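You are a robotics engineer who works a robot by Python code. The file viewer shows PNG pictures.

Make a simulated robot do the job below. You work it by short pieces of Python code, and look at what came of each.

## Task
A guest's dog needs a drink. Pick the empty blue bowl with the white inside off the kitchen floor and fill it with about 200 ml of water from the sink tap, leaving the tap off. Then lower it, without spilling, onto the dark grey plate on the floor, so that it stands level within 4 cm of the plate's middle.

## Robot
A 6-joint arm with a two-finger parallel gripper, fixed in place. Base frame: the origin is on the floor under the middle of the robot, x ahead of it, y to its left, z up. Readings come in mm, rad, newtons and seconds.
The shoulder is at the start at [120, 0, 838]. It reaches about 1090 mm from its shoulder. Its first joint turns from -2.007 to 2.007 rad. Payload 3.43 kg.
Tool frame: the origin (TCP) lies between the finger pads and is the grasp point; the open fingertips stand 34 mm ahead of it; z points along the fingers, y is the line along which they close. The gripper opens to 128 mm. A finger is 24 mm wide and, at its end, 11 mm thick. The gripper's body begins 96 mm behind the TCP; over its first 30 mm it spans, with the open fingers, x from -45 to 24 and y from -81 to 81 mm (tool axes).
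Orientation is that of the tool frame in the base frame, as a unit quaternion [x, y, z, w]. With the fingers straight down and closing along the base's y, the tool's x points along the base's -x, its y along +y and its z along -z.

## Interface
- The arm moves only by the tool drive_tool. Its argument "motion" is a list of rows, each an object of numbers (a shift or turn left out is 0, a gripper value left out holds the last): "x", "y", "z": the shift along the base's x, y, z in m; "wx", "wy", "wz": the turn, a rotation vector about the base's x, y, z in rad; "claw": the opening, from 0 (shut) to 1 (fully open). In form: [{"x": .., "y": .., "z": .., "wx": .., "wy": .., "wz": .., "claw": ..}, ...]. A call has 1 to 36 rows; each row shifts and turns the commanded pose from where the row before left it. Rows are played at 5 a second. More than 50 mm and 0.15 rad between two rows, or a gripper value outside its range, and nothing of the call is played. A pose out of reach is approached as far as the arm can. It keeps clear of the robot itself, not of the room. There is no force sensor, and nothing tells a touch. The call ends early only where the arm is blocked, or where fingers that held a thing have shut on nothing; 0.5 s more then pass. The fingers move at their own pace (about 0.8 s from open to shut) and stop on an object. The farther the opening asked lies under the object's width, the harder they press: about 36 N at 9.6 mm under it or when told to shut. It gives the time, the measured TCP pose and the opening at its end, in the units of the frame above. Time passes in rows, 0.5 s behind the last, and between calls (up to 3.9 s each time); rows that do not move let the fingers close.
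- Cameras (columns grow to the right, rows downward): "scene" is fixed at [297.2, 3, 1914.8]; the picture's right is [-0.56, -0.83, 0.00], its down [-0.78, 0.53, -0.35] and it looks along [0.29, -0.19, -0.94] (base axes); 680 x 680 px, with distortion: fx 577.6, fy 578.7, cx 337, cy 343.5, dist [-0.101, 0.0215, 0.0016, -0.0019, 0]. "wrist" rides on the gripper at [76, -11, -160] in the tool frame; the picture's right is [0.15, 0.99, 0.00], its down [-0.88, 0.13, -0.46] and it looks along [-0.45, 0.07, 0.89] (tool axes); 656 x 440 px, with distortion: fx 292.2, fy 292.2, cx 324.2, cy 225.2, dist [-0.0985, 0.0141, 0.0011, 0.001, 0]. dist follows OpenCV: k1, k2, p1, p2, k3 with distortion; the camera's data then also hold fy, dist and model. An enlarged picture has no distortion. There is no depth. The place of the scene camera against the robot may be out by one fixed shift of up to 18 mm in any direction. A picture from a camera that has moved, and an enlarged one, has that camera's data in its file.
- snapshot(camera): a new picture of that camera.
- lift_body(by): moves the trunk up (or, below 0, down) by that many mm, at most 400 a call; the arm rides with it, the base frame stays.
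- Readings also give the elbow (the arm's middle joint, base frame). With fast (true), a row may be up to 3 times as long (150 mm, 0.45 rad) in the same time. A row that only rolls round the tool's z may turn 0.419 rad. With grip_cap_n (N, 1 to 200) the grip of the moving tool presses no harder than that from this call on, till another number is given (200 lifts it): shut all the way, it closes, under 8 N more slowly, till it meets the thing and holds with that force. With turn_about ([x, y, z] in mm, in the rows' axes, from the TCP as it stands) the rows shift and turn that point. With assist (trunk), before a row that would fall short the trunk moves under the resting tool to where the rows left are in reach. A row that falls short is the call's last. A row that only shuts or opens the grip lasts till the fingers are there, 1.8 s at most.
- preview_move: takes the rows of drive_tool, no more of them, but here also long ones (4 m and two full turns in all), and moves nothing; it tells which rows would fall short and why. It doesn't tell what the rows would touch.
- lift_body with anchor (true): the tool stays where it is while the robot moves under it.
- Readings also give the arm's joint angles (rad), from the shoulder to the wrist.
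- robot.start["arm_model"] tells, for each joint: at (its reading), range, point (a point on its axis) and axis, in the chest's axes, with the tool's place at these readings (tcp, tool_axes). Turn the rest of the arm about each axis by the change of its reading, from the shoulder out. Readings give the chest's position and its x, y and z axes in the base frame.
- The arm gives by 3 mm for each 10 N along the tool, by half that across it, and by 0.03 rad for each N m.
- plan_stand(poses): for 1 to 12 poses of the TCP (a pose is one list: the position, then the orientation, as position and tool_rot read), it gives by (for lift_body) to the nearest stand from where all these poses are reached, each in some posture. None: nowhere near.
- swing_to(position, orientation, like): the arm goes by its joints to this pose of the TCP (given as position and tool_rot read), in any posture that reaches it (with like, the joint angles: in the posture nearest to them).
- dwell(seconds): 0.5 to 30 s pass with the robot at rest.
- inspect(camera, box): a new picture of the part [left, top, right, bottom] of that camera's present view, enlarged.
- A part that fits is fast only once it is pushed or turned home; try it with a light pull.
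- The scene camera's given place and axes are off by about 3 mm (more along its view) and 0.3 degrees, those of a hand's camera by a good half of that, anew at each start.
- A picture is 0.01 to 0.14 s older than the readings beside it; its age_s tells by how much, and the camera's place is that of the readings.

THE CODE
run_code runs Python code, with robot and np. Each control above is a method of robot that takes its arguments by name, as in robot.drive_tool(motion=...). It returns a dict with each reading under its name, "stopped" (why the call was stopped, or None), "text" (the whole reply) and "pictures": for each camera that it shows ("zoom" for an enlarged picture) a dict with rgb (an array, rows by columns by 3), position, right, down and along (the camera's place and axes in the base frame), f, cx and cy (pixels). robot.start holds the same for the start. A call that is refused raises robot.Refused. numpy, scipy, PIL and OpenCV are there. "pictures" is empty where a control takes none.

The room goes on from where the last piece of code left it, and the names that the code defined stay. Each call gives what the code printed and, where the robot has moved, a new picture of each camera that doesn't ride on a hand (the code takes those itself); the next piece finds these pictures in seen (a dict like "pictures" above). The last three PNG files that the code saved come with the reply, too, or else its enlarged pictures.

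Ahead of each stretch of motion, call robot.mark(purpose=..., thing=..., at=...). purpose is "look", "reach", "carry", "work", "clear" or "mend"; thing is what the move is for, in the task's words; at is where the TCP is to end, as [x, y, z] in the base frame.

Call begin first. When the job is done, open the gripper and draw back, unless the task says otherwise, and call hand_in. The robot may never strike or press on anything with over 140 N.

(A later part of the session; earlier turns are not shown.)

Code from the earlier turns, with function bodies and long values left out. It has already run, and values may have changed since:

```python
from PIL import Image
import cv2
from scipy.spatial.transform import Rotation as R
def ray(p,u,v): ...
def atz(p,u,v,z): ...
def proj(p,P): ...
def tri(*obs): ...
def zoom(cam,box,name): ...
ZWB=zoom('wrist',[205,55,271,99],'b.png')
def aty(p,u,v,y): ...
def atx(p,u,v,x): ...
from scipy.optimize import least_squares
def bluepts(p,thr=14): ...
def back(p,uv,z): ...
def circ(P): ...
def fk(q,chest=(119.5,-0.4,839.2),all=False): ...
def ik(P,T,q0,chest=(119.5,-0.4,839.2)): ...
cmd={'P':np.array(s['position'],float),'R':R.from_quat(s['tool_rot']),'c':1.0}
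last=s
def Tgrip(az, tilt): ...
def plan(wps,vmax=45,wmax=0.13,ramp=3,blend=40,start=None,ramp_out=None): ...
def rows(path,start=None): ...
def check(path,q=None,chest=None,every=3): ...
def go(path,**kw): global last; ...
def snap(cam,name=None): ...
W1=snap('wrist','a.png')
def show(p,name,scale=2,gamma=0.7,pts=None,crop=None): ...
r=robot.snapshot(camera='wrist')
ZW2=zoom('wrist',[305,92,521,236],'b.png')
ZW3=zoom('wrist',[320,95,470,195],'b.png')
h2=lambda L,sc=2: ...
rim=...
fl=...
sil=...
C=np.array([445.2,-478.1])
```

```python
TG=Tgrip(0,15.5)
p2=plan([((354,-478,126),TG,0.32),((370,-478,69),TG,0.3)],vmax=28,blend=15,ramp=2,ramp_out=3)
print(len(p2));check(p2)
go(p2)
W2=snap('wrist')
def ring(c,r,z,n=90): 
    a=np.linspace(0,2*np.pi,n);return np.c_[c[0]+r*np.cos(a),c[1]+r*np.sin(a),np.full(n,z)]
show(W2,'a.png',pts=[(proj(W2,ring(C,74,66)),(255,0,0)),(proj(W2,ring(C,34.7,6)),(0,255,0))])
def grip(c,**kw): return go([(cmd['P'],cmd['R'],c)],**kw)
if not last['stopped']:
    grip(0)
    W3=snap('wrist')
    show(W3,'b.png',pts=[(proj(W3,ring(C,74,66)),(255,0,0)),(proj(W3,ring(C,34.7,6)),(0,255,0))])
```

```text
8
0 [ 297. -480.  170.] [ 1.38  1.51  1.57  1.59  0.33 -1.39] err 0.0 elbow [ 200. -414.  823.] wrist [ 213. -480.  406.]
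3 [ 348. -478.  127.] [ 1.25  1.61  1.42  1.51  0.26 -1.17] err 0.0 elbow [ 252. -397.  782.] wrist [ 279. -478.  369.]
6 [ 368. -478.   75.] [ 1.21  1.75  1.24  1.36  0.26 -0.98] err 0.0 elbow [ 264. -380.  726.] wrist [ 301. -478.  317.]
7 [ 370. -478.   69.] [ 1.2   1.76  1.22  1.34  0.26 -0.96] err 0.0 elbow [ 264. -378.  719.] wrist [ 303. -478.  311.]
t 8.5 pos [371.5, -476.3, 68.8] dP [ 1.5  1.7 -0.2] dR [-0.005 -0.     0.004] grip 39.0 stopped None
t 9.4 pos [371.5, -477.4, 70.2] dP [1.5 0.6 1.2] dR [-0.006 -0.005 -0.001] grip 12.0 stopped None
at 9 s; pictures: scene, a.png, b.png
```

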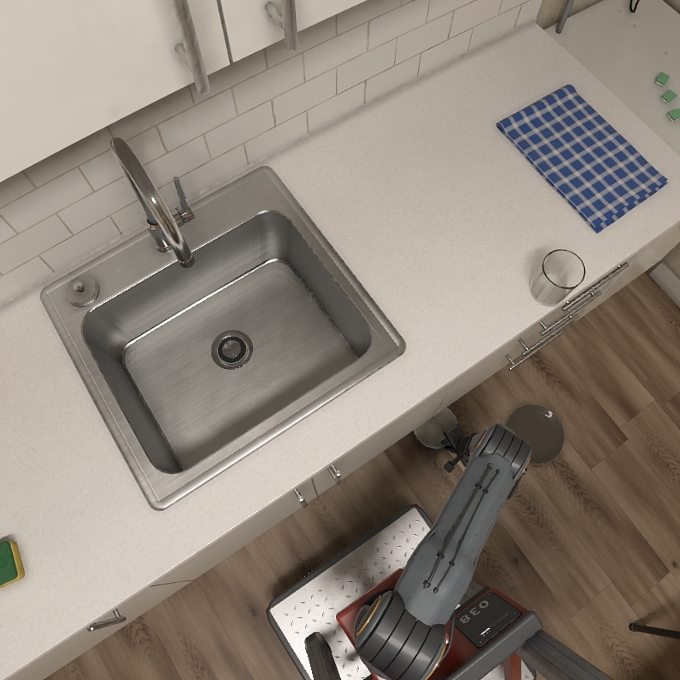

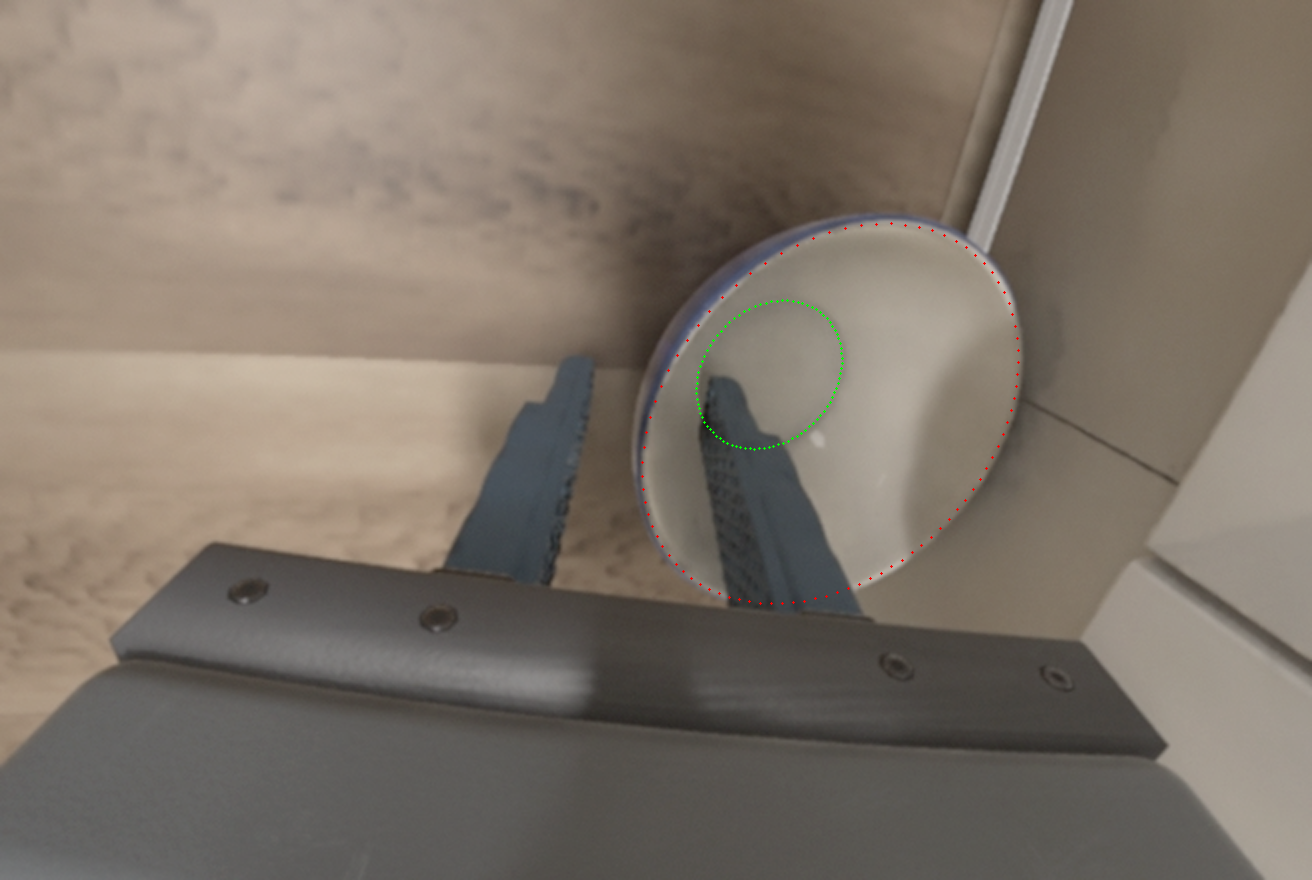

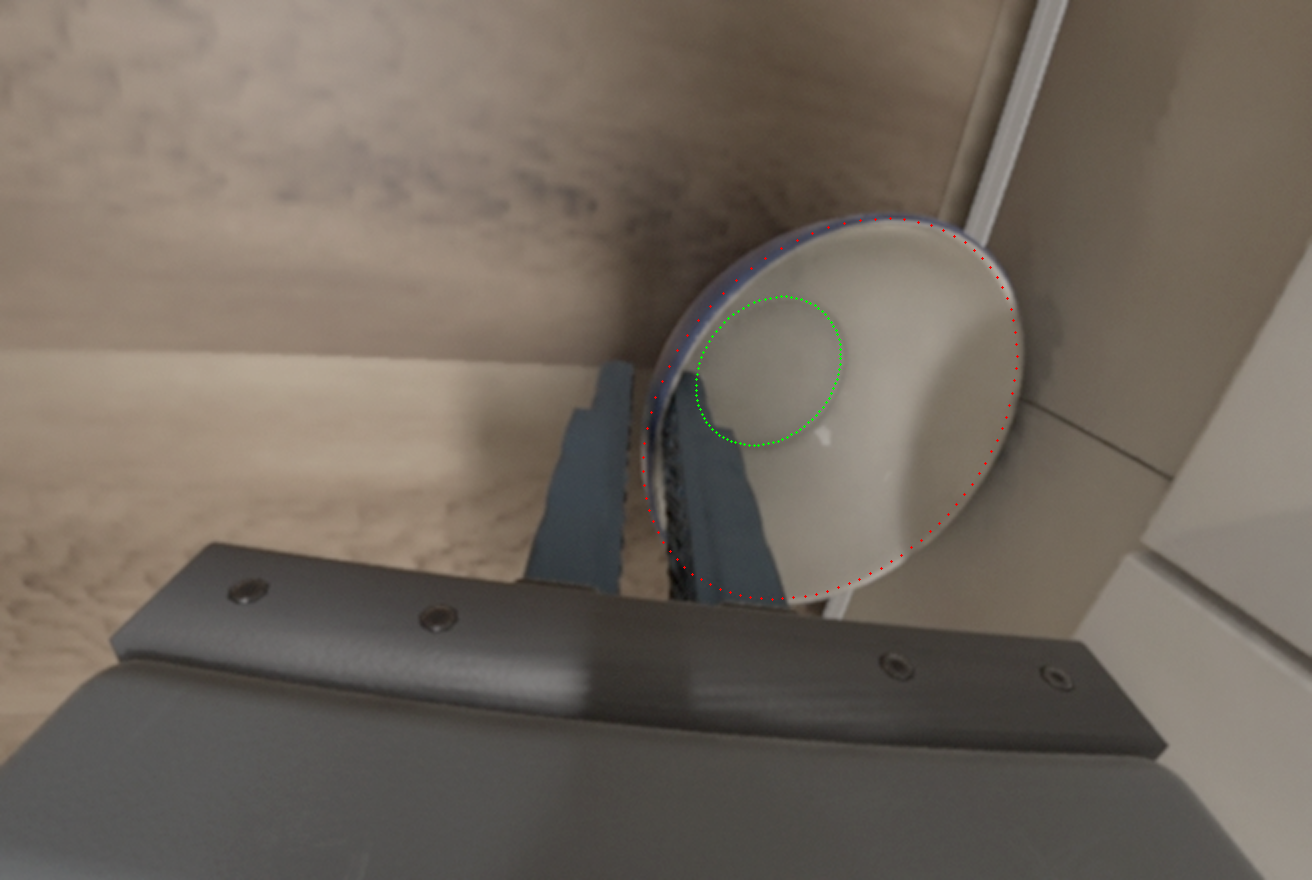

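```python
W3=zoom('wrist',[240,95,555,306],'b.png')
show(W3,'b.png',pts=[(proj(W3,ring(C,74,66)),(255,0,0)),(proj(W3,ring(C,34.7,6)),(0,255,0))])
zoom('scene',[400,390,500,490],'c.png');
```

```text
at 9 s; pictures: b.png, c.png
```

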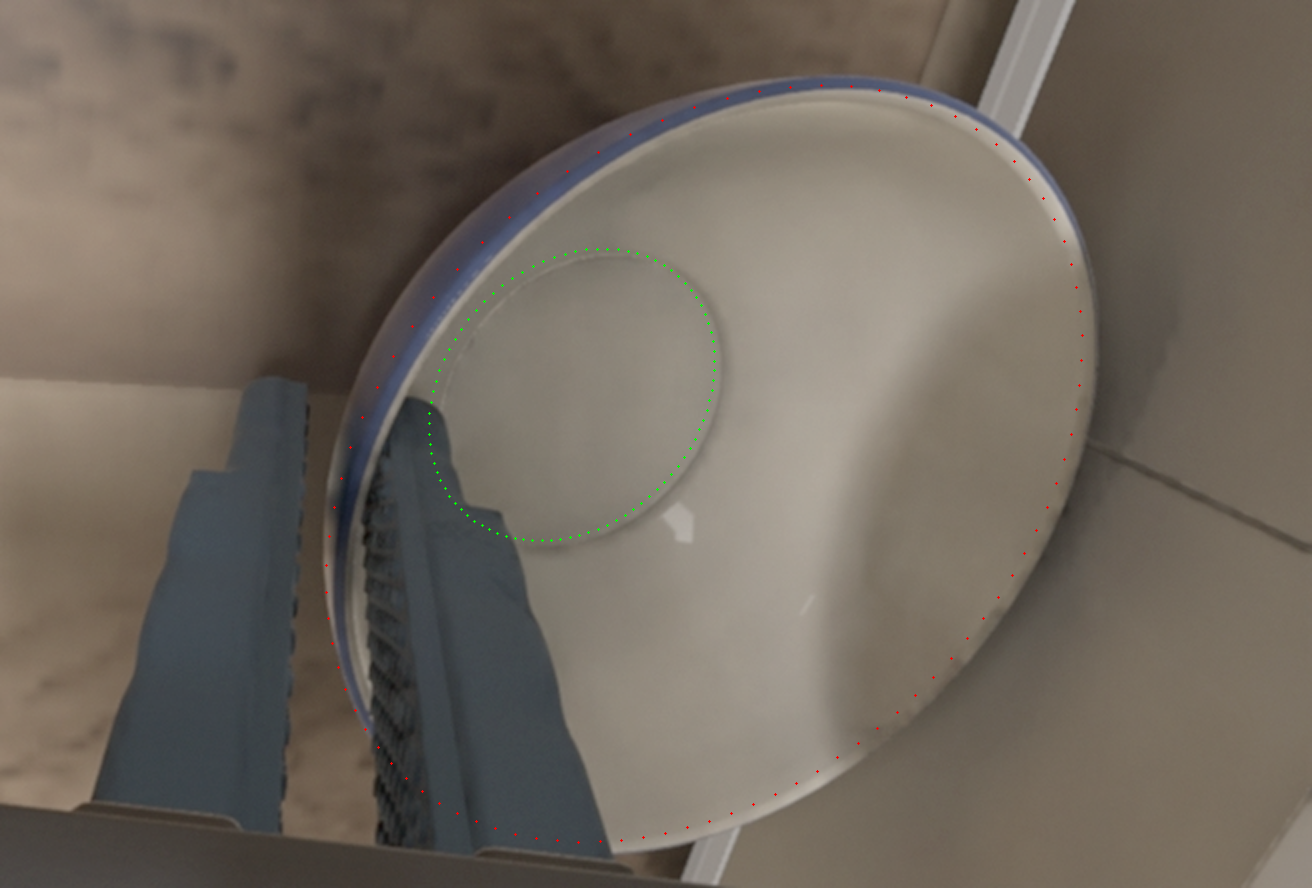

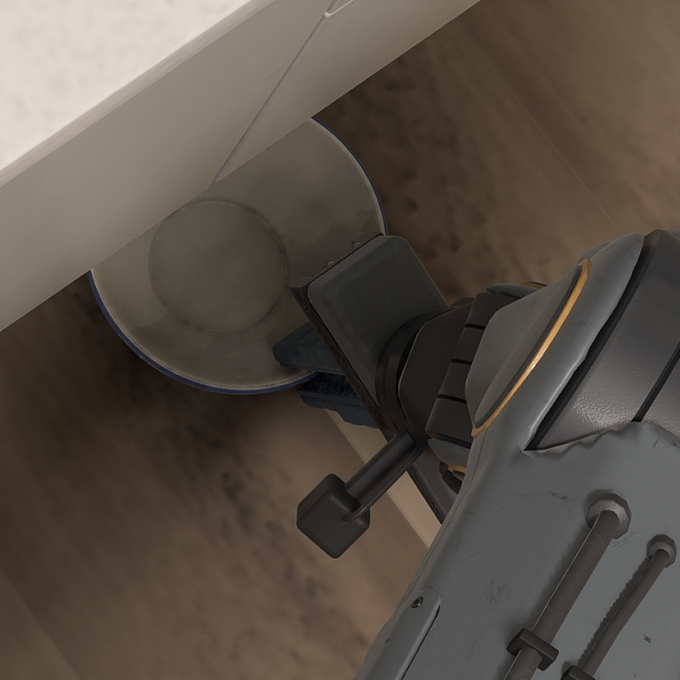

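```python
robot.mark(purpose='carry',thing='blue bowl with the white inside',at=[690,-42,838])
p3=plan([((362,-478,92),),((270,-478,115),),((245,-478,230),)],vmax=35,blend=14,ramp=3,ramp_out=2)
check(p3);go(p3)
W4=zoom('wrist',[240,95,555,306],'b.png');show(W4,'b.png')
```

```text
0 [ 367. -478.   76.] [ 1.21  1.74  1.25  1.37  0.26 -0.99] err 0.0 elbow [ 263. -381.  727.] wrist [ 300. -478.  318.]
3 [ 308. -478.  105.] [ 1.32  1.66  1.4   1.5   0.26 -1.24] err 0.0 elbow [ 222. -402.  762.] wrist [ 241. -478.  347.]
6 [ 258. -478.  170.] [ 1.42  1.5   1.6   1.55  0.27 -1.39] err 0.0 elbow [ 182. -418.  830.] wrist [ 191. -478.  412.]
9 [ 245. -478.  230.] [ 1.45  1.35  1.74  1.51  0.27 -1.38] err 0.0 elbow [ 170. -416.  889.] wrist [ 178. -478.  472.]
t 11.2 pos [257.3, -475.9, 176.4] dP [ 12.3   2.1 -53.6] dR [-0.006  0.001  0.001] grip 0.0 stopped stopped in row 8: the held thing left the tool; the commanded pose is now the measured one
t: 11.2
position: [257.3, -475.9, 176.4]
tool_rot: [0.7, 0.701, 0.093, 0.097]
gripper_width: 0.0
joint angles: [1.422, 1.48, 0.0, 1.621, 1.592, 0.267, -1.44]
elbow: [180.2, -416.6, 838.1]
joints allow a turn about the tool's z of: [4.363, -1.571]
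trunk travel left (down, up): [-353.0, 437.0]
chest position: [119.5, -0.4, 839.2]
chest axes: [[1.0, 0.0001, 0.0], [-0.0001, 1.0, 0.0001], [0.0, -0.0001, 1.0]]
stopped in row 8: the held thing left the tool; the commanded pose is now the measured one
at 11 s; pictures: scene, b.png
```

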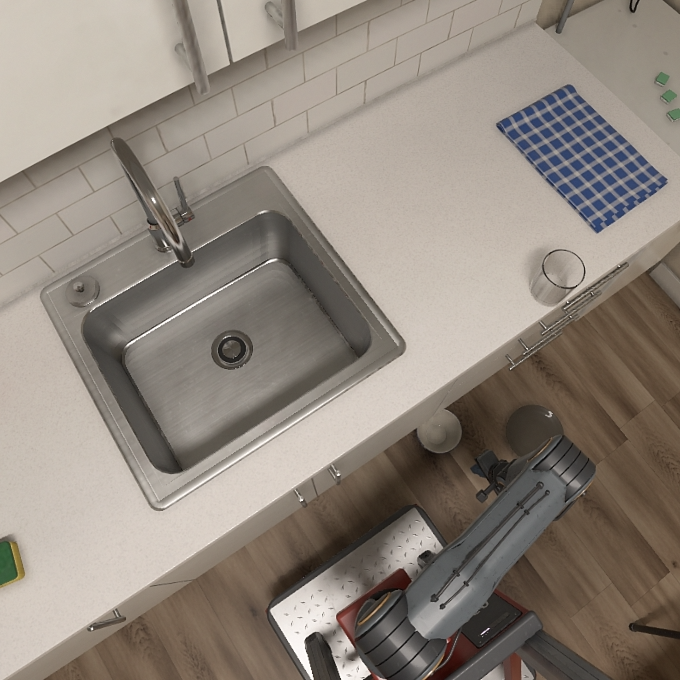

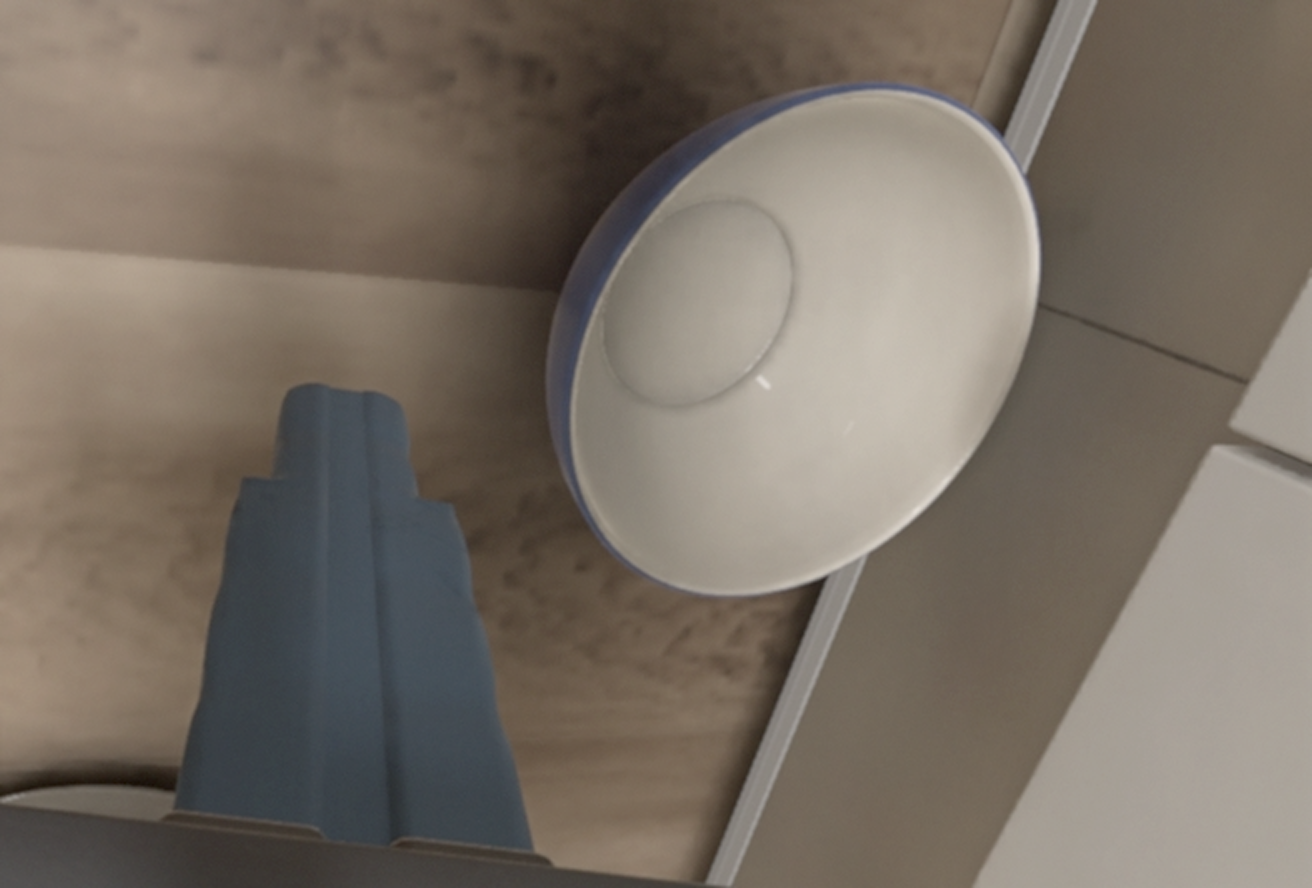

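```python
def sync(r=None):
    r=r or last;cmd.update(P=np.array(r['position'],float),R=R.from_quat(r['tool_rot']))
sync()
def fitbowl(p,rim,fl,x0,free=True):
    def res(x):
        Rb=R.from_rotvec([x[3],x[4],0]) if free else R.identity()
        c=np.array([x[0],x[1],x[2]]);out=[]
        for pts,rr,zz in ((rim,74.0,66),(fl,34.7,6)):
            for u,v in pts:
                o,d=ray(p,u,v);o=Rb.inv().apply(o-c);d=Rb.inv().apply(d)
                q=o+d*(zz-o[2])/d[2];out.append(np.hypot(q[0],q[1])-rr)
        return np.array(out)
    r=least_squares(res,np.r_[x0,0,0]);return r.x,np.std(r.fun)
rim3=h2([(850,88),(760,101),(660,138),(570,193),(490,270),(420,365),(370,460),(346,560),(349,650),(620,852),(740,826),(850,762),(960,668),(1050,537),(1097,380),(1082,250),(1030,166),(950,110)])
fl3=h2([(615,253),(680,275),(715,325),(720,385),(695,460),(640,517),(560,546),(520,285),(470,342)])
x3,e=fitbowl(W3,rim3,fl3,[445,-478,0]);print('in grip',x3,e)
rim4=h2([(875,89),(800,104),(720,150),(650,213),(600,300),(572,400),(580,490),(630,564),(735,595),(830,573),(930,503),(1000,405),(1038,280),(1022,180),(960,111)])
fl4=h2([(725,200),(775,222),(794,280),(775,345),(730,391),(680,406),(630,388),(603,335),(660,220)])
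x4,e=fitbowl(W4,rim4,fl4,[425,-478,0]);print('now',x4,e)
print(circ(back(W4,rim4,66)),circ(back(W4,fl4,6)))
Pg=np.array([371.5,-477.4,70.2]);Rg=R.from_rotvec([-0.006,-0.005,-0.001])*TG
Rb=R.from_rotvec([x3[3],x3[4],0])
for rr,zz in [(75.3,65),(74.5,58),(72.7,50),(70,42),(68.2,38),(65.9,34)]:
    print(zz,Rg.inv().apply(Rb.apply([-rr,0,zz])+x3[:3]-Pg))
def tool_at_x(p,P,Rt,u,v,x):
    o,d=ray(p,u,v);o=Rt.inv().apply(o-P);d=Rt.inv().apply(d);return o+d*(x-o[0])/d[0]
print('outer pad edge',[tool_at_x(W3,Pg,Rg,u,v,12) for u,v in h2([(307,385),(298,560),(287,800)])])
print('inner pad near edge',[tool_at_x(W3,Pg,Rg,u,v,12) for u,v in h2([(388,450),(402,620),(423,830)])])
print('closed seam',[tool_at_x(W4,cmd['P'],cmd['R'],u,v,12) for u,v in h2([(347,391),(351,600),(357,830)])])
```

```text
in grip [ 445.934 -478.427    3.069   -0.003    0.019] 0.3502846679494023
now [ 428.329 -481.105   -1.507   -0.009   -0.005] 0.4569162438188873
[ 426.585 -480.418   73.875    0.438] [ 427.565 -480.453   34.619    0.477]
65 [-0.834  0.214  0.77 ]
58 [-0.811 -1.056  7.7  ]
50 [-0.784 -1.659 15.877]
42 [-0.757 -1.402 24.317]
38 [-0.742 -0.843 28.667]
34 [-0.727  0.195 33.163]
outer pad edge [array([12.   , -7.718, 31.936]), array([ 12.   ,  -7.282, -35.155]), array([ 12.   ,  -6.866, -80.93 ])]
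inner pad near edge [array([12.   ,  5.723,  6.16 ]), array([ 12.   ,   5.188, -46.672]), array([ 12.   ,   5.154, -82.794])]
closed seam [array([12.   , -2.296, 30.064]), array([ 12.   ,  -2.436, -43.232]), array([ 12.   ,  -2.374, -82.649])]
at 11 s; pictures: none, as the robot has not moved
```

```python
def ortho(p,z,x0,x1,y0,y1,res=0.25):
    xs=np.arange(x0,x1,res);ys=np.arange(y1,y0,-res)
    X,Y=np.meshgrid(xs,ys);uv=proj(p,np.c_[X.ravel(),Y.ravel(),np.full(X.size,z)]).astype(np.float32)
    return cv2.remap(p['rgb'],uv[:,0].reshape(X.shape),uv[:,1].reshape(X.shape),cv2.INTER_CUBIC)
for box in [(360,440,-430,-385),(420,500,-420,-375),(340,400,-440,-400)]:
    a=ortho(W2,0,*box).mean(2).astype(np.float32);b=ortho(W3,0,*box).mean(2).astype(np.float32)
    a=cv2.GaussianBlur(a,(0,0),3)-cv2.GaussianBlur(a,(0,0),20);b=cv2.GaussianBlur(b,(0,0),4)-cv2.GaussianBlur(b,(0,0),20)
    m=cv2.matchTemplate(b,a[30:-30,30:-30],cv2.TM_CCOEFF_NORMED);print(box,m.max(),(np.array(np.unravel_index(m.argmax(),m.shape))-30)*.25)
A=ortho(W2,66,345,535,-570,-390,0.3);B=ortho(W3,66,345,535,-570,-390,0.3)
for im in (A,B): cv2.circle(im,(int((445.2-345)/.3),int((478.1-390)/.3)),int(74/.3),(255,0,0),1)
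Image.fromarray((255*(np.hstack([A,B])/255.)**.7).astype(np.uint8)).save('a.png')
print(W2['age_s'],W3['age_s'],W2['position'],W3['position'],W2['along'],W3['along'])
```

```text
(360, 440, -430, -385) 0.26061928 [1.75 1.25]
(420, 500, -420, -375) 0.5753621 [2.   2.25]
(340, 400, -440, -400) 0.57495445 [1.75 0.25]
0.033 0.047 [ 317.6 -398.9  219.9] [ 316.4 -399.9  220.3] [ 0.303 -0.453 -0.838] [ 0.308 -0.454 -0.836]
at 11 s; pictures: a.png
```

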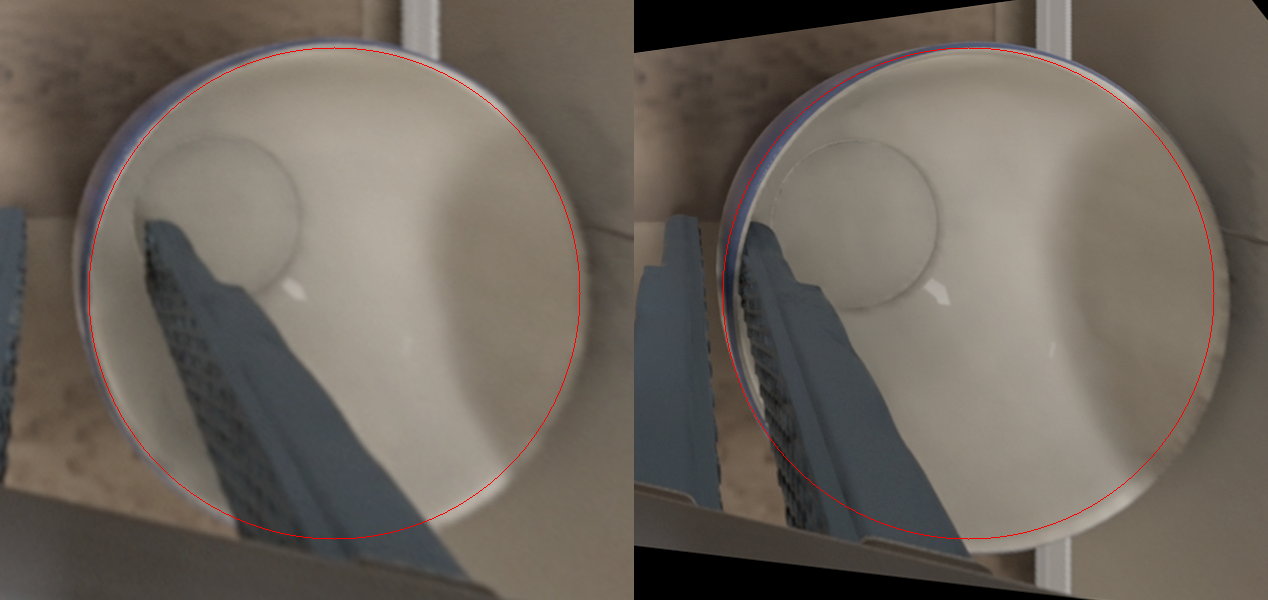

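```python
print([p[2] for p in p3])
print('cab corner',tri((W4,*h2([(1236,440)])[0]),(W2,*h2([(1148,552)])[0]),(ZW2,*h2([(1168,582)])[0]),(ZWB,303,337)))
def rows(path,start=None):
    st=start or cmd;P,Rr,c0=st['P'],st['R'],st['c'];out=[]
    for p,r,c in path:
        d=(p-P)/1000;w_=(r*Rr.inv()).as_rotvec()
        row={k:float(v) for k,v in zip(('x','y','z','wx','wy','wz'),np.r_[d,w_]) if abs(v)>1e-8}
        if abs(c-c0)>1e-6: row['claw']=round(float(c),4)
        if not row: row={'x':0.0}
        out.append(row);P,Rr,c0=p,r,c
    return out
def setc(path,c,frm=0): return [(p,r,c if i>=frm else c0) for i,(p,r,c0) in enumerate(path)]
C=np.array([427.0,-480.4]);TG=Tgrip(0,20)
G=np.array([352.0,-480.4,63.5])
robot.mark(purpose='mend',thing='blue bowl with the white inside',at=G.tolist())
p4=setc(plan([(G-TG.apply([0,0,62]),TG),(G,TG)],vmax=26,blend=14,ramp=2,ramp_out=3),0.3)
go(p4)
W5=zoom('wrist',[240,95,555,306],'a.png');show(W5,'a.png',pts=[(proj(W5,ring(C,74,66)),(255,0,0)),(proj(W5,ring(C,34.7,6)),(0,255,0))])
if not last['stopped']:
    grip(0)
    for i in range(2):
        last=robot.dwell(seconds=0.5);print(last['t'],last['position'],last['gripper_width'])
    W6=zoom('wrist',[240,95,555,306],'b.png');show(W6,'b.png',pts=[(proj(W6,ring(C,74,66)),(255,0,0)),(proj(W6,ring(C,34.7,6)),(0,255,0))])
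```

```text
[0.0, 0.0, 0.0, 0.0, 0.0, 0.0, 0.0, 0.0, 0.0, 0.0]
cab corner (array([ 469.6, -462.5,  153.6]), [0.4, 2.3, 1.2, 2.6])
t 13.5 pos [351.1, -481.0, 62.1] dP [-0.9 -0.6 -1.4] dR [ 0.002 -0.004  0.003] grip 38.2 stopped None
t 14.4 pos [351.4, -481.0, 62.5] dP [-0.6 -0.6 -1. ] dR [-0.001 -0.004  0.006] grip 12.5 stopped None
14.9 [351.3, -481.0, 62.4] 12.5
15.4 [351.3, -481.1, 62.4] 12.5
at 15 s; pictures: scene, a.png, b.png
```

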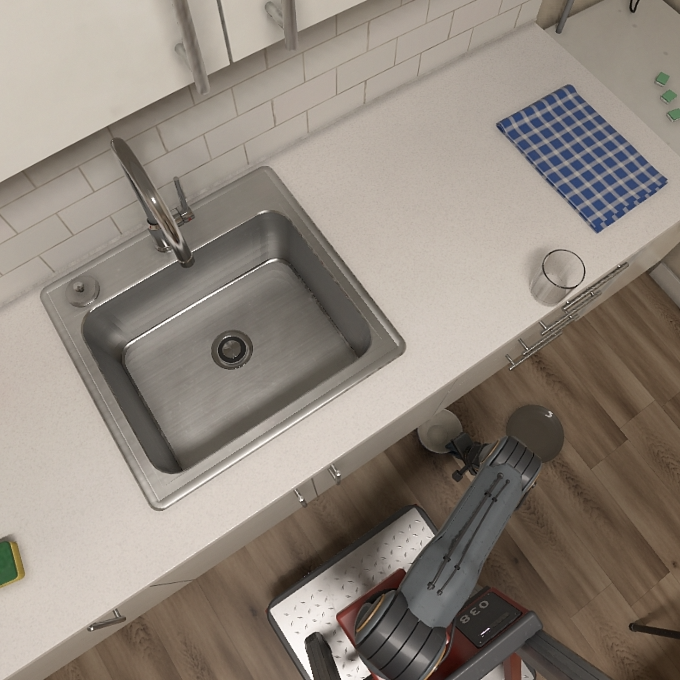

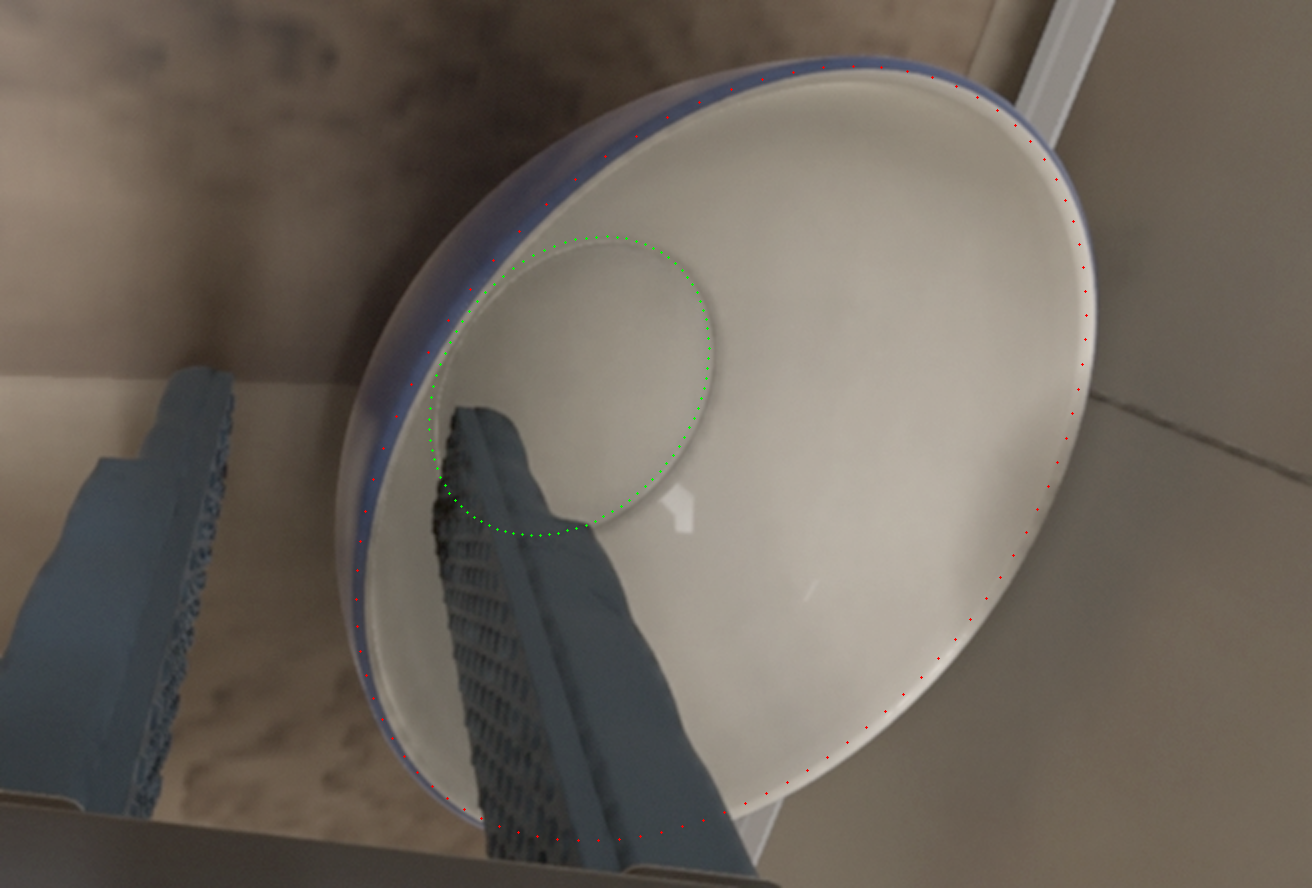

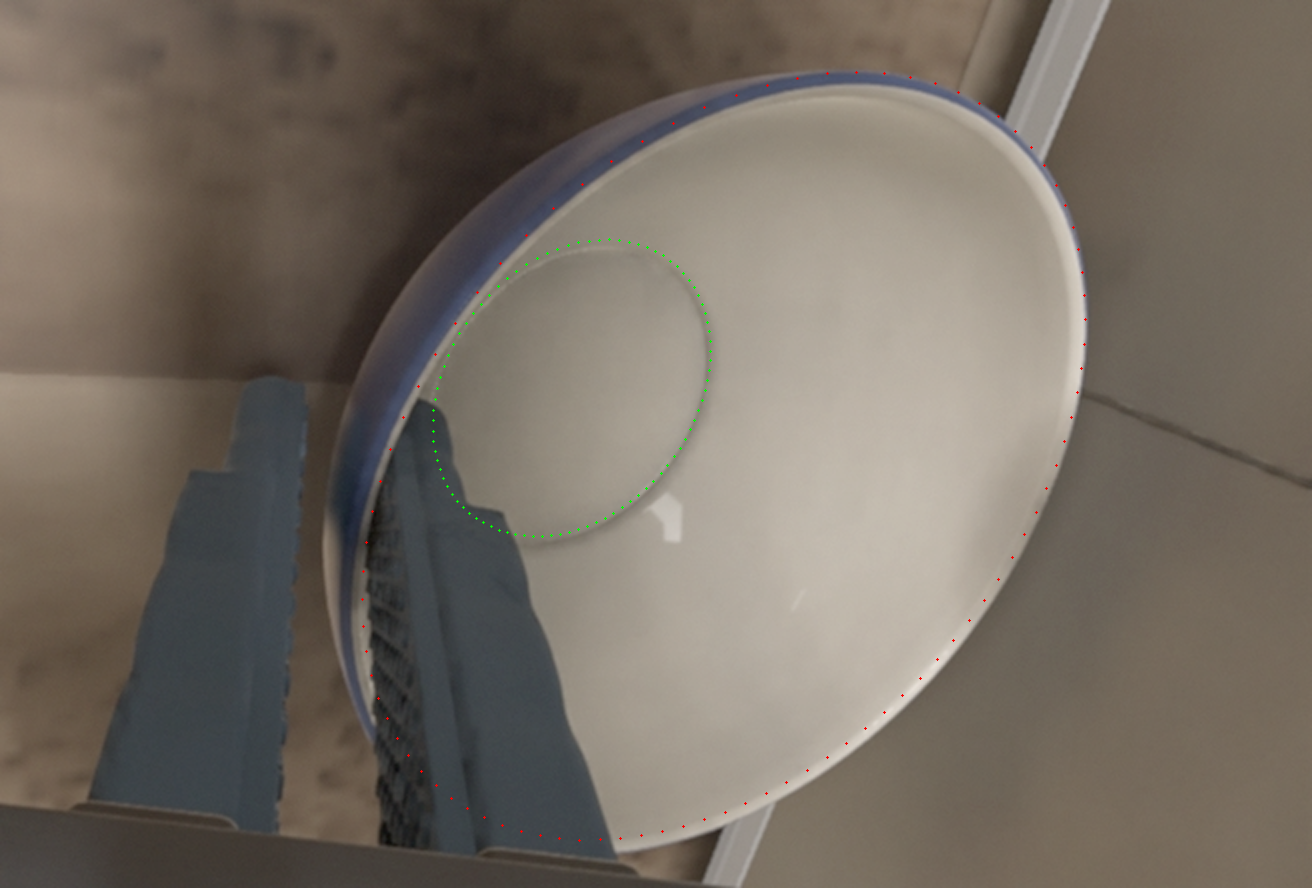

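```python
robot.mark(purpose='carry',thing='blue bowl with the white inside',at=[690,-42,838])
go(plan([(G+[0,0,11],)],vmax=4,ramp=1))
W7=zoom('wrist',[240,95,555,306],'b.png');show(W7,'b.png',pts=[(proj(W6,ring(C,74,66)),(255,0,0)),(proj(W6,ring(C,34.7,6)),(0,255,0))])
```

```text
t 16.6 pos [350.6, -481.1, 74.0] dP [-1.4 -0.7 -0.5] dR [0.002 0.005 0.003] grip 12.5 stopped None
at 17 s; pictures: scene, b.png
```

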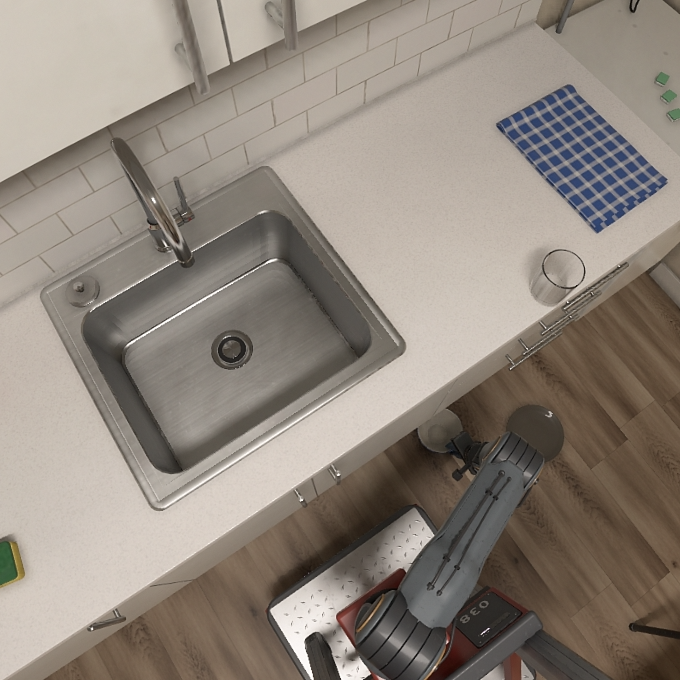

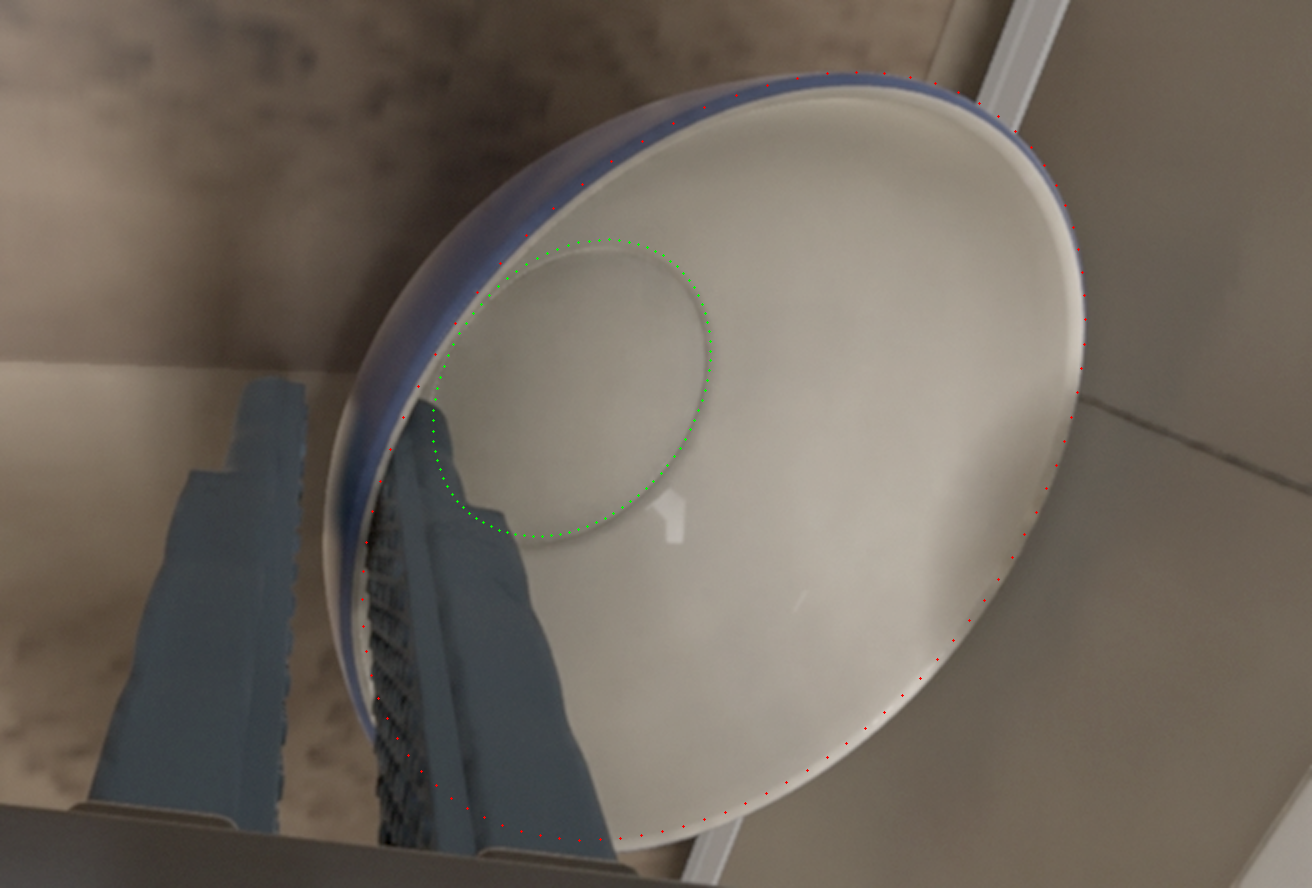

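```python
go(plan([((290,-480,76),),((245,-480,90),),((238,-480,140),)],vmax=22,ramp=3,blend=10,ramp_out=2))
W8=zoom('wrist',[240,95,555,306],'b.png');show(W8,'b.png',pts=[(proj(W6,ring(C,74,66)),(255,0,0)),(proj(W6,ring(C,34.7,6)),(0,255,0))])
```

```text
t 19.0 pos [235.9, -481.8, 137.2] dP [-2.1 -1.8 -2.8] dR [ 0.004 -0.001 -0.004] grip 12.5 stopped None
at 19 s; pictures: scene, b.png
```

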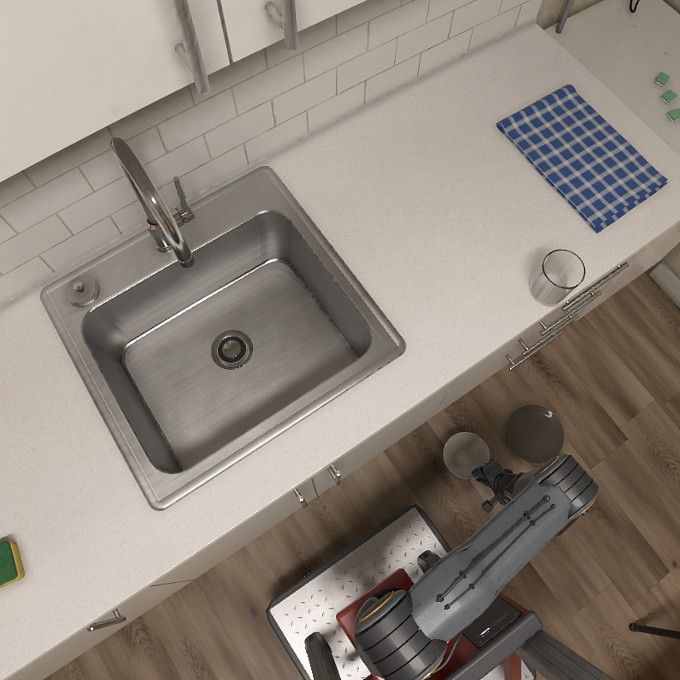

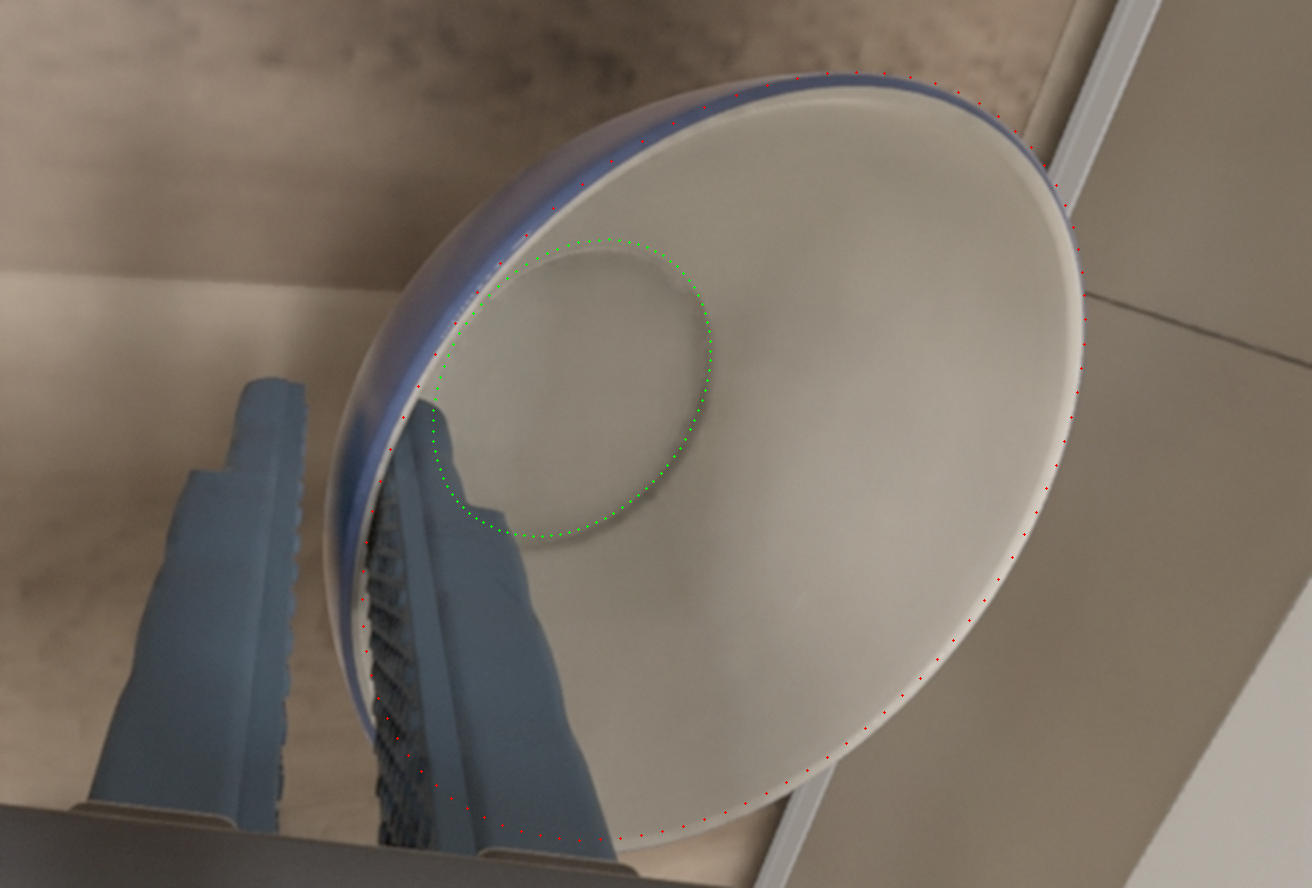

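```python
p5=plan([((228,-480,600),),((228,-470,1075),),((555,-70,1075),)],vmax=45,ramp=3,blend=45,ramp_out=3)
print(len(p5));check(p5,every=2)
print(robot.preview_move(motion=rows(p5[:36]))['text'])
ok=all(p[0]<255 or p[2]>1025 for p,_,_ in p5);print(ok)
if ok and len(p5)<=36:
    go(p5)
    W9=snap('wrist');show(W9,'a.png',gamma=0.9)
```

```text
35
0 [ 238. -480.  151.] [ 1.5   1.56  1.54  1.51  0.35 -1.44] err 0.0 elbow [ 148. -420.  805.] wrist [ 152. -480.  387.]
2 [ 237. -480.  207.] [ 1.51  1.42  1.68  1.52  0.35 -1.45] err 0.0 elbow [ 147. -421.  860.] wrist [ 151. -480.  443.]
4 [ 235. -480.  296.] [ 1.51  1.21  1.85  1.43  0.35 -1.35] err 0.0 elbow [ 144. -408.  947.] wrist [ 149. -480.  532.]
6 [ 233. -480.  385.] [ 1.51  1.01  1.99  1.23  0.37 -1.14] err 0.0 elbow [ 141. -377. 1030.] wrist [ 147. -480.  621.]
8 [ 231. -480.  474.] [ 1.52  0.8   2.08  0.97  0.43 -0.87] err 0.0 elbow [ 137. -329. 1104.] wrist [ 145. -480.  710.]
10 [ 229. -480.  563.] [ 1.52  0.59  2.12  0.74  0.53 -0.62] err 0.0 elbow [ 133. -269. 1164.] wrist [ 143. -480.  799.]
12 [ 228. -479.  652.] [ 1.52  0.41  2.12  0.58  0.68 -0.42] err 0.0 elbow [ 129. -205. 1208.] wrist [ 142. -479.  888.]
14 [ 228. -477.  741.] [ 1.52  0.25  2.08  0.47  0.85 -0.27] err 0.0 elbow [ 126. -145. 1236.] wrist [ 142. -477.  977.]
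16 [ 228. -475.  830.] [ 1.52  0.13  1.99  0.41  1.04 -0.16] err 0.0 elbow [ 124.  -96. 1250.] wrist [ 142. -475. 1066.]
18 [ 228. -473.  919.] [ 1.52  0.05  1.86  0.37  1.23 -0.08] err 0.0 elbow [ 123.  -64. 1256.] wrist [ 142. -473. 1155.]
20 [ 229. -470. 1008.] [1.52 0.02 1.69 0.35 1.43 0.  ] err 0.0 elbow [ 122.  -49. 1258.] wrist [ 143. -470. 1243.]
22 [ 259. -432. 1071.] [ 1.45 -0.06  1.62  0.35  1.54  0.12] err 0.0 elbow [ 121.  -15. 1261.] wrist [ 174. -432. 1307.]
24 [ 316. -363. 1075.] [ 1.28 -0.19  1.74  0.33  1.49  0.29] err 0.0 elbow [ 108.   38. 1259.] wrist [ 230. -363. 1311.]
26 [ 372. -294. 1075.] [ 1.05 -0.29  1.82  0.3   1.44  0.5 ] err 0.0 elbow [  80.   70. 1254.] wrist [ 286. -294. 1311.]
27 [ 400. -260. 1075.] [ 0.93 -0.31  1.84  0.28  1.41  0.63] err 2.3 elbow [  65.   72. 1251.] wrist [ 316. -262. 1311.]
28 [ 428. -225. 1075.] [ 0.79 -0.31  1.84  0.25  1.39  0.76] err 8.1 elbow [  56.   64. 1251.] wrist [ 350. -232. 1313.]
29 [ 456. -191. 1075.] [ 0.65 -0.31  1.84  0.21  1.36  0.9 ] err 9.2 elbow [  47.   54. 1251.] wrist [ 380. -198. 1313.]
30 [ 485. -156. 1075.] [ 0.51 -0.31  1.84  0.17  1.33  1.04] err 5.6 elbow [  40.   44. 1251.] wrist [ 405. -160. 1312.]
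32 [ 534.  -96. 1075.] [ 0.28 -0.28  1.81  0.1   1.27  1.28] err 0.0 elbow [  46.   21. 1254.] wrist [ 448.  -96. 1311.]
34 [ 555.  -70. 1075.] [ 0.2  -0.24  1.78  0.07  1.26  1.36] err 0.0 elbow [  59.   12. 1257.] wrist [ 469.  -70. 1311.]
would fall short: row 28, 29, 30, 31, 32, 33, 34, 35 (row 28: the arm would meet the robot's body; short by 19.0 mm and 0.0 rad; another posture of the arm reaches the last pose; with assist the robot looks for a place from which the rows are in reach)
True
t 25.2 pos [389.5, -274.1, 1076.5] dP [-165.5 -204.1    1.5] dR [ 0.004 -0.001 -0.004] grip 12.5 stopped None
at 25 s; pictures: scene, a.png
```

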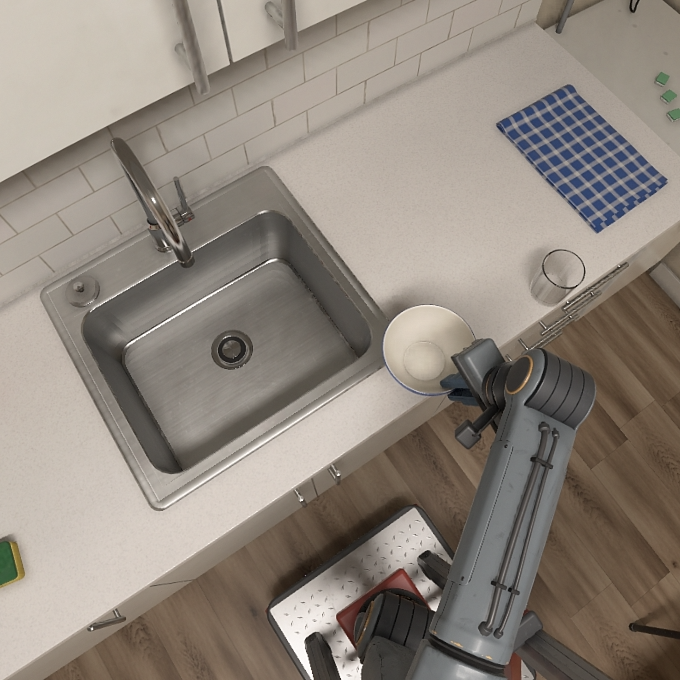

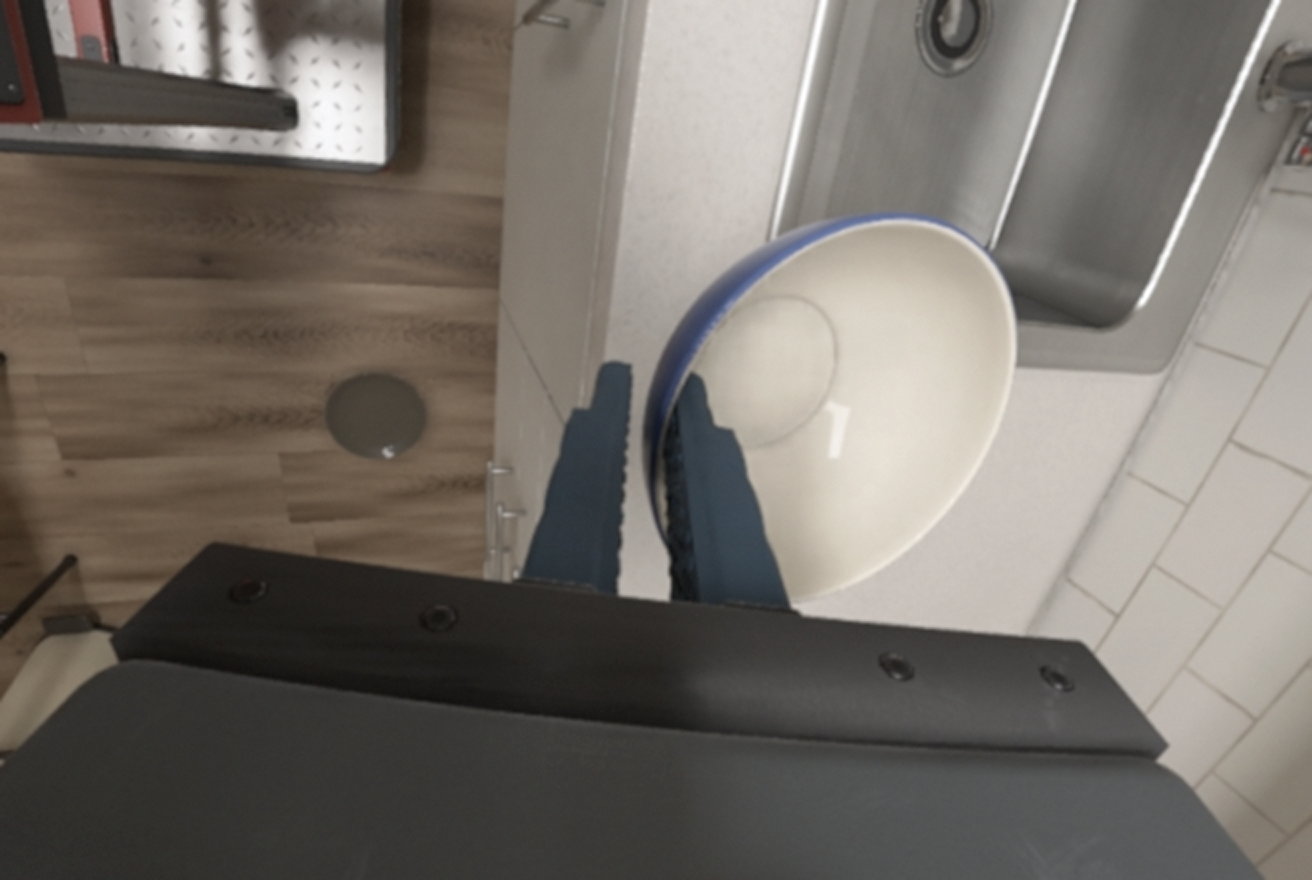

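```python
print(last['text'])
cmd.update(P=np.array(last['position'],float))
def pv(path,start=None):
    t=robot.preview_move(motion=rows(path[:36],start))['text'];print(len(path),t);return t.startswith('every row')
p6=plan([((495,-215,1078),),((572,-45,1080),)],vmax=40,ramp=2,blend=45,ramp_out=3)
check(p6,every=1);pv(p6)
ZW9=zoom('wrist',[386,0,656,181],'a.png');show(ZW9,'a.png',gamma=.9)
ZS9=zoom('scene',[375,295,495,415],'b.png')
```

```text
t: 25.2
position: [389.5, -274.1, 1076.5]
tool_rot: [0.698, 0.695, 0.124, 0.122]
gripper_width: 12.5
joint angles: [0.983, -0.305, 0.0, 1.831, 0.295, 1.424, 0.578]
elbow: [72.2, 70.6, 1250.0]
out of reach, approached as far as the arm can: row 28 (row 28: the arm would meet the robot's body; short by 20.0 mm and 0.0 rad)
joints allow a turn about the tool's z of: [2.443, -0.175]
trunk travel left (down, up): [-353.0, 437.0]
chest position: [119.5, -0.4, 839.2]
chest axes: [[1.0, 0.0, -0.0001], [0.0, 1.0, 0.0001], [0.0001, -0.0001, 1.0]]
0 [ 400. -268. 1077.] [ 0.94 -0.3   1.83  0.28  1.41  0.61] err 0.0 elbow [  69.   70. 1252.] wrist [ 314. -268. 1313.]
1 [ 420. -256. 1077.] [ 0.87 -0.3   1.82  0.27  1.39  0.68] err 0.0 elbow [  66.   63. 1253.] wrist [ 335. -256. 1313.]
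2 [ 451. -238. 1077.] [ 0.77 -0.28  1.81  0.25  1.36  0.78] err 0.0 elbow [  64.   53. 1254.] wrist [ 365. -238. 1313.]
3 [ 479. -216. 1078.] [ 0.67 -0.26  1.79  0.22  1.34  0.88] err 0.0 elbow [  64.   43. 1255.] wrist [ 393. -216. 1314.]
4 [ 502. -189. 1078.] [ 0.57 -0.26  1.79  0.19  1.32  0.98] err 0.0 elbow [  63.   35. 1256.] wrist [ 416. -189. 1314.]
5 [ 520. -158. 1079.] [ 0.46 -0.26  1.78  0.16  1.3   1.09] err 0.0 elbow [  60.   29. 1256.] wrist [ 434. -158. 1315.]
6 [ 535. -126. 1079.] [ 0.36 -0.25  1.78  0.13  1.29  1.19] err 0.0 elbow [  59.   23. 1256.] wrist [ 449. -126. 1315.]
7 [ 550.  -94. 1079.] [ 0.26 -0.24  1.77  0.09  1.28  1.29] err 0.0 elbow [  61.   15. 1257.] wrist [ 464.  -94. 1315.]
8 [ 561.  -69. 1080.] [ 0.19 -0.23  1.76  0.07  1.27  1.37] err 0.0 elbow [  65.   10. 1258.] wrist [ 475.  -69. 1316.]
9 [ 568.  -53. 1080.] [ 0.14 -0.22  1.75  0.05  1.26  1.42] err 0.0 elbow [  69.    7. 1258.] wrist [ 482.  -53. 1316.]
10 [ 572.  -45. 1080.] [ 0.12 -0.21  1.74  0.04  1.26  1.44] err 0.0 elbow [  71.    5. 1258.] wrist [ 486.  -45. 1316.]
11 every row is in reach
at 25 s; pictures: scene, a.png, b.png
```

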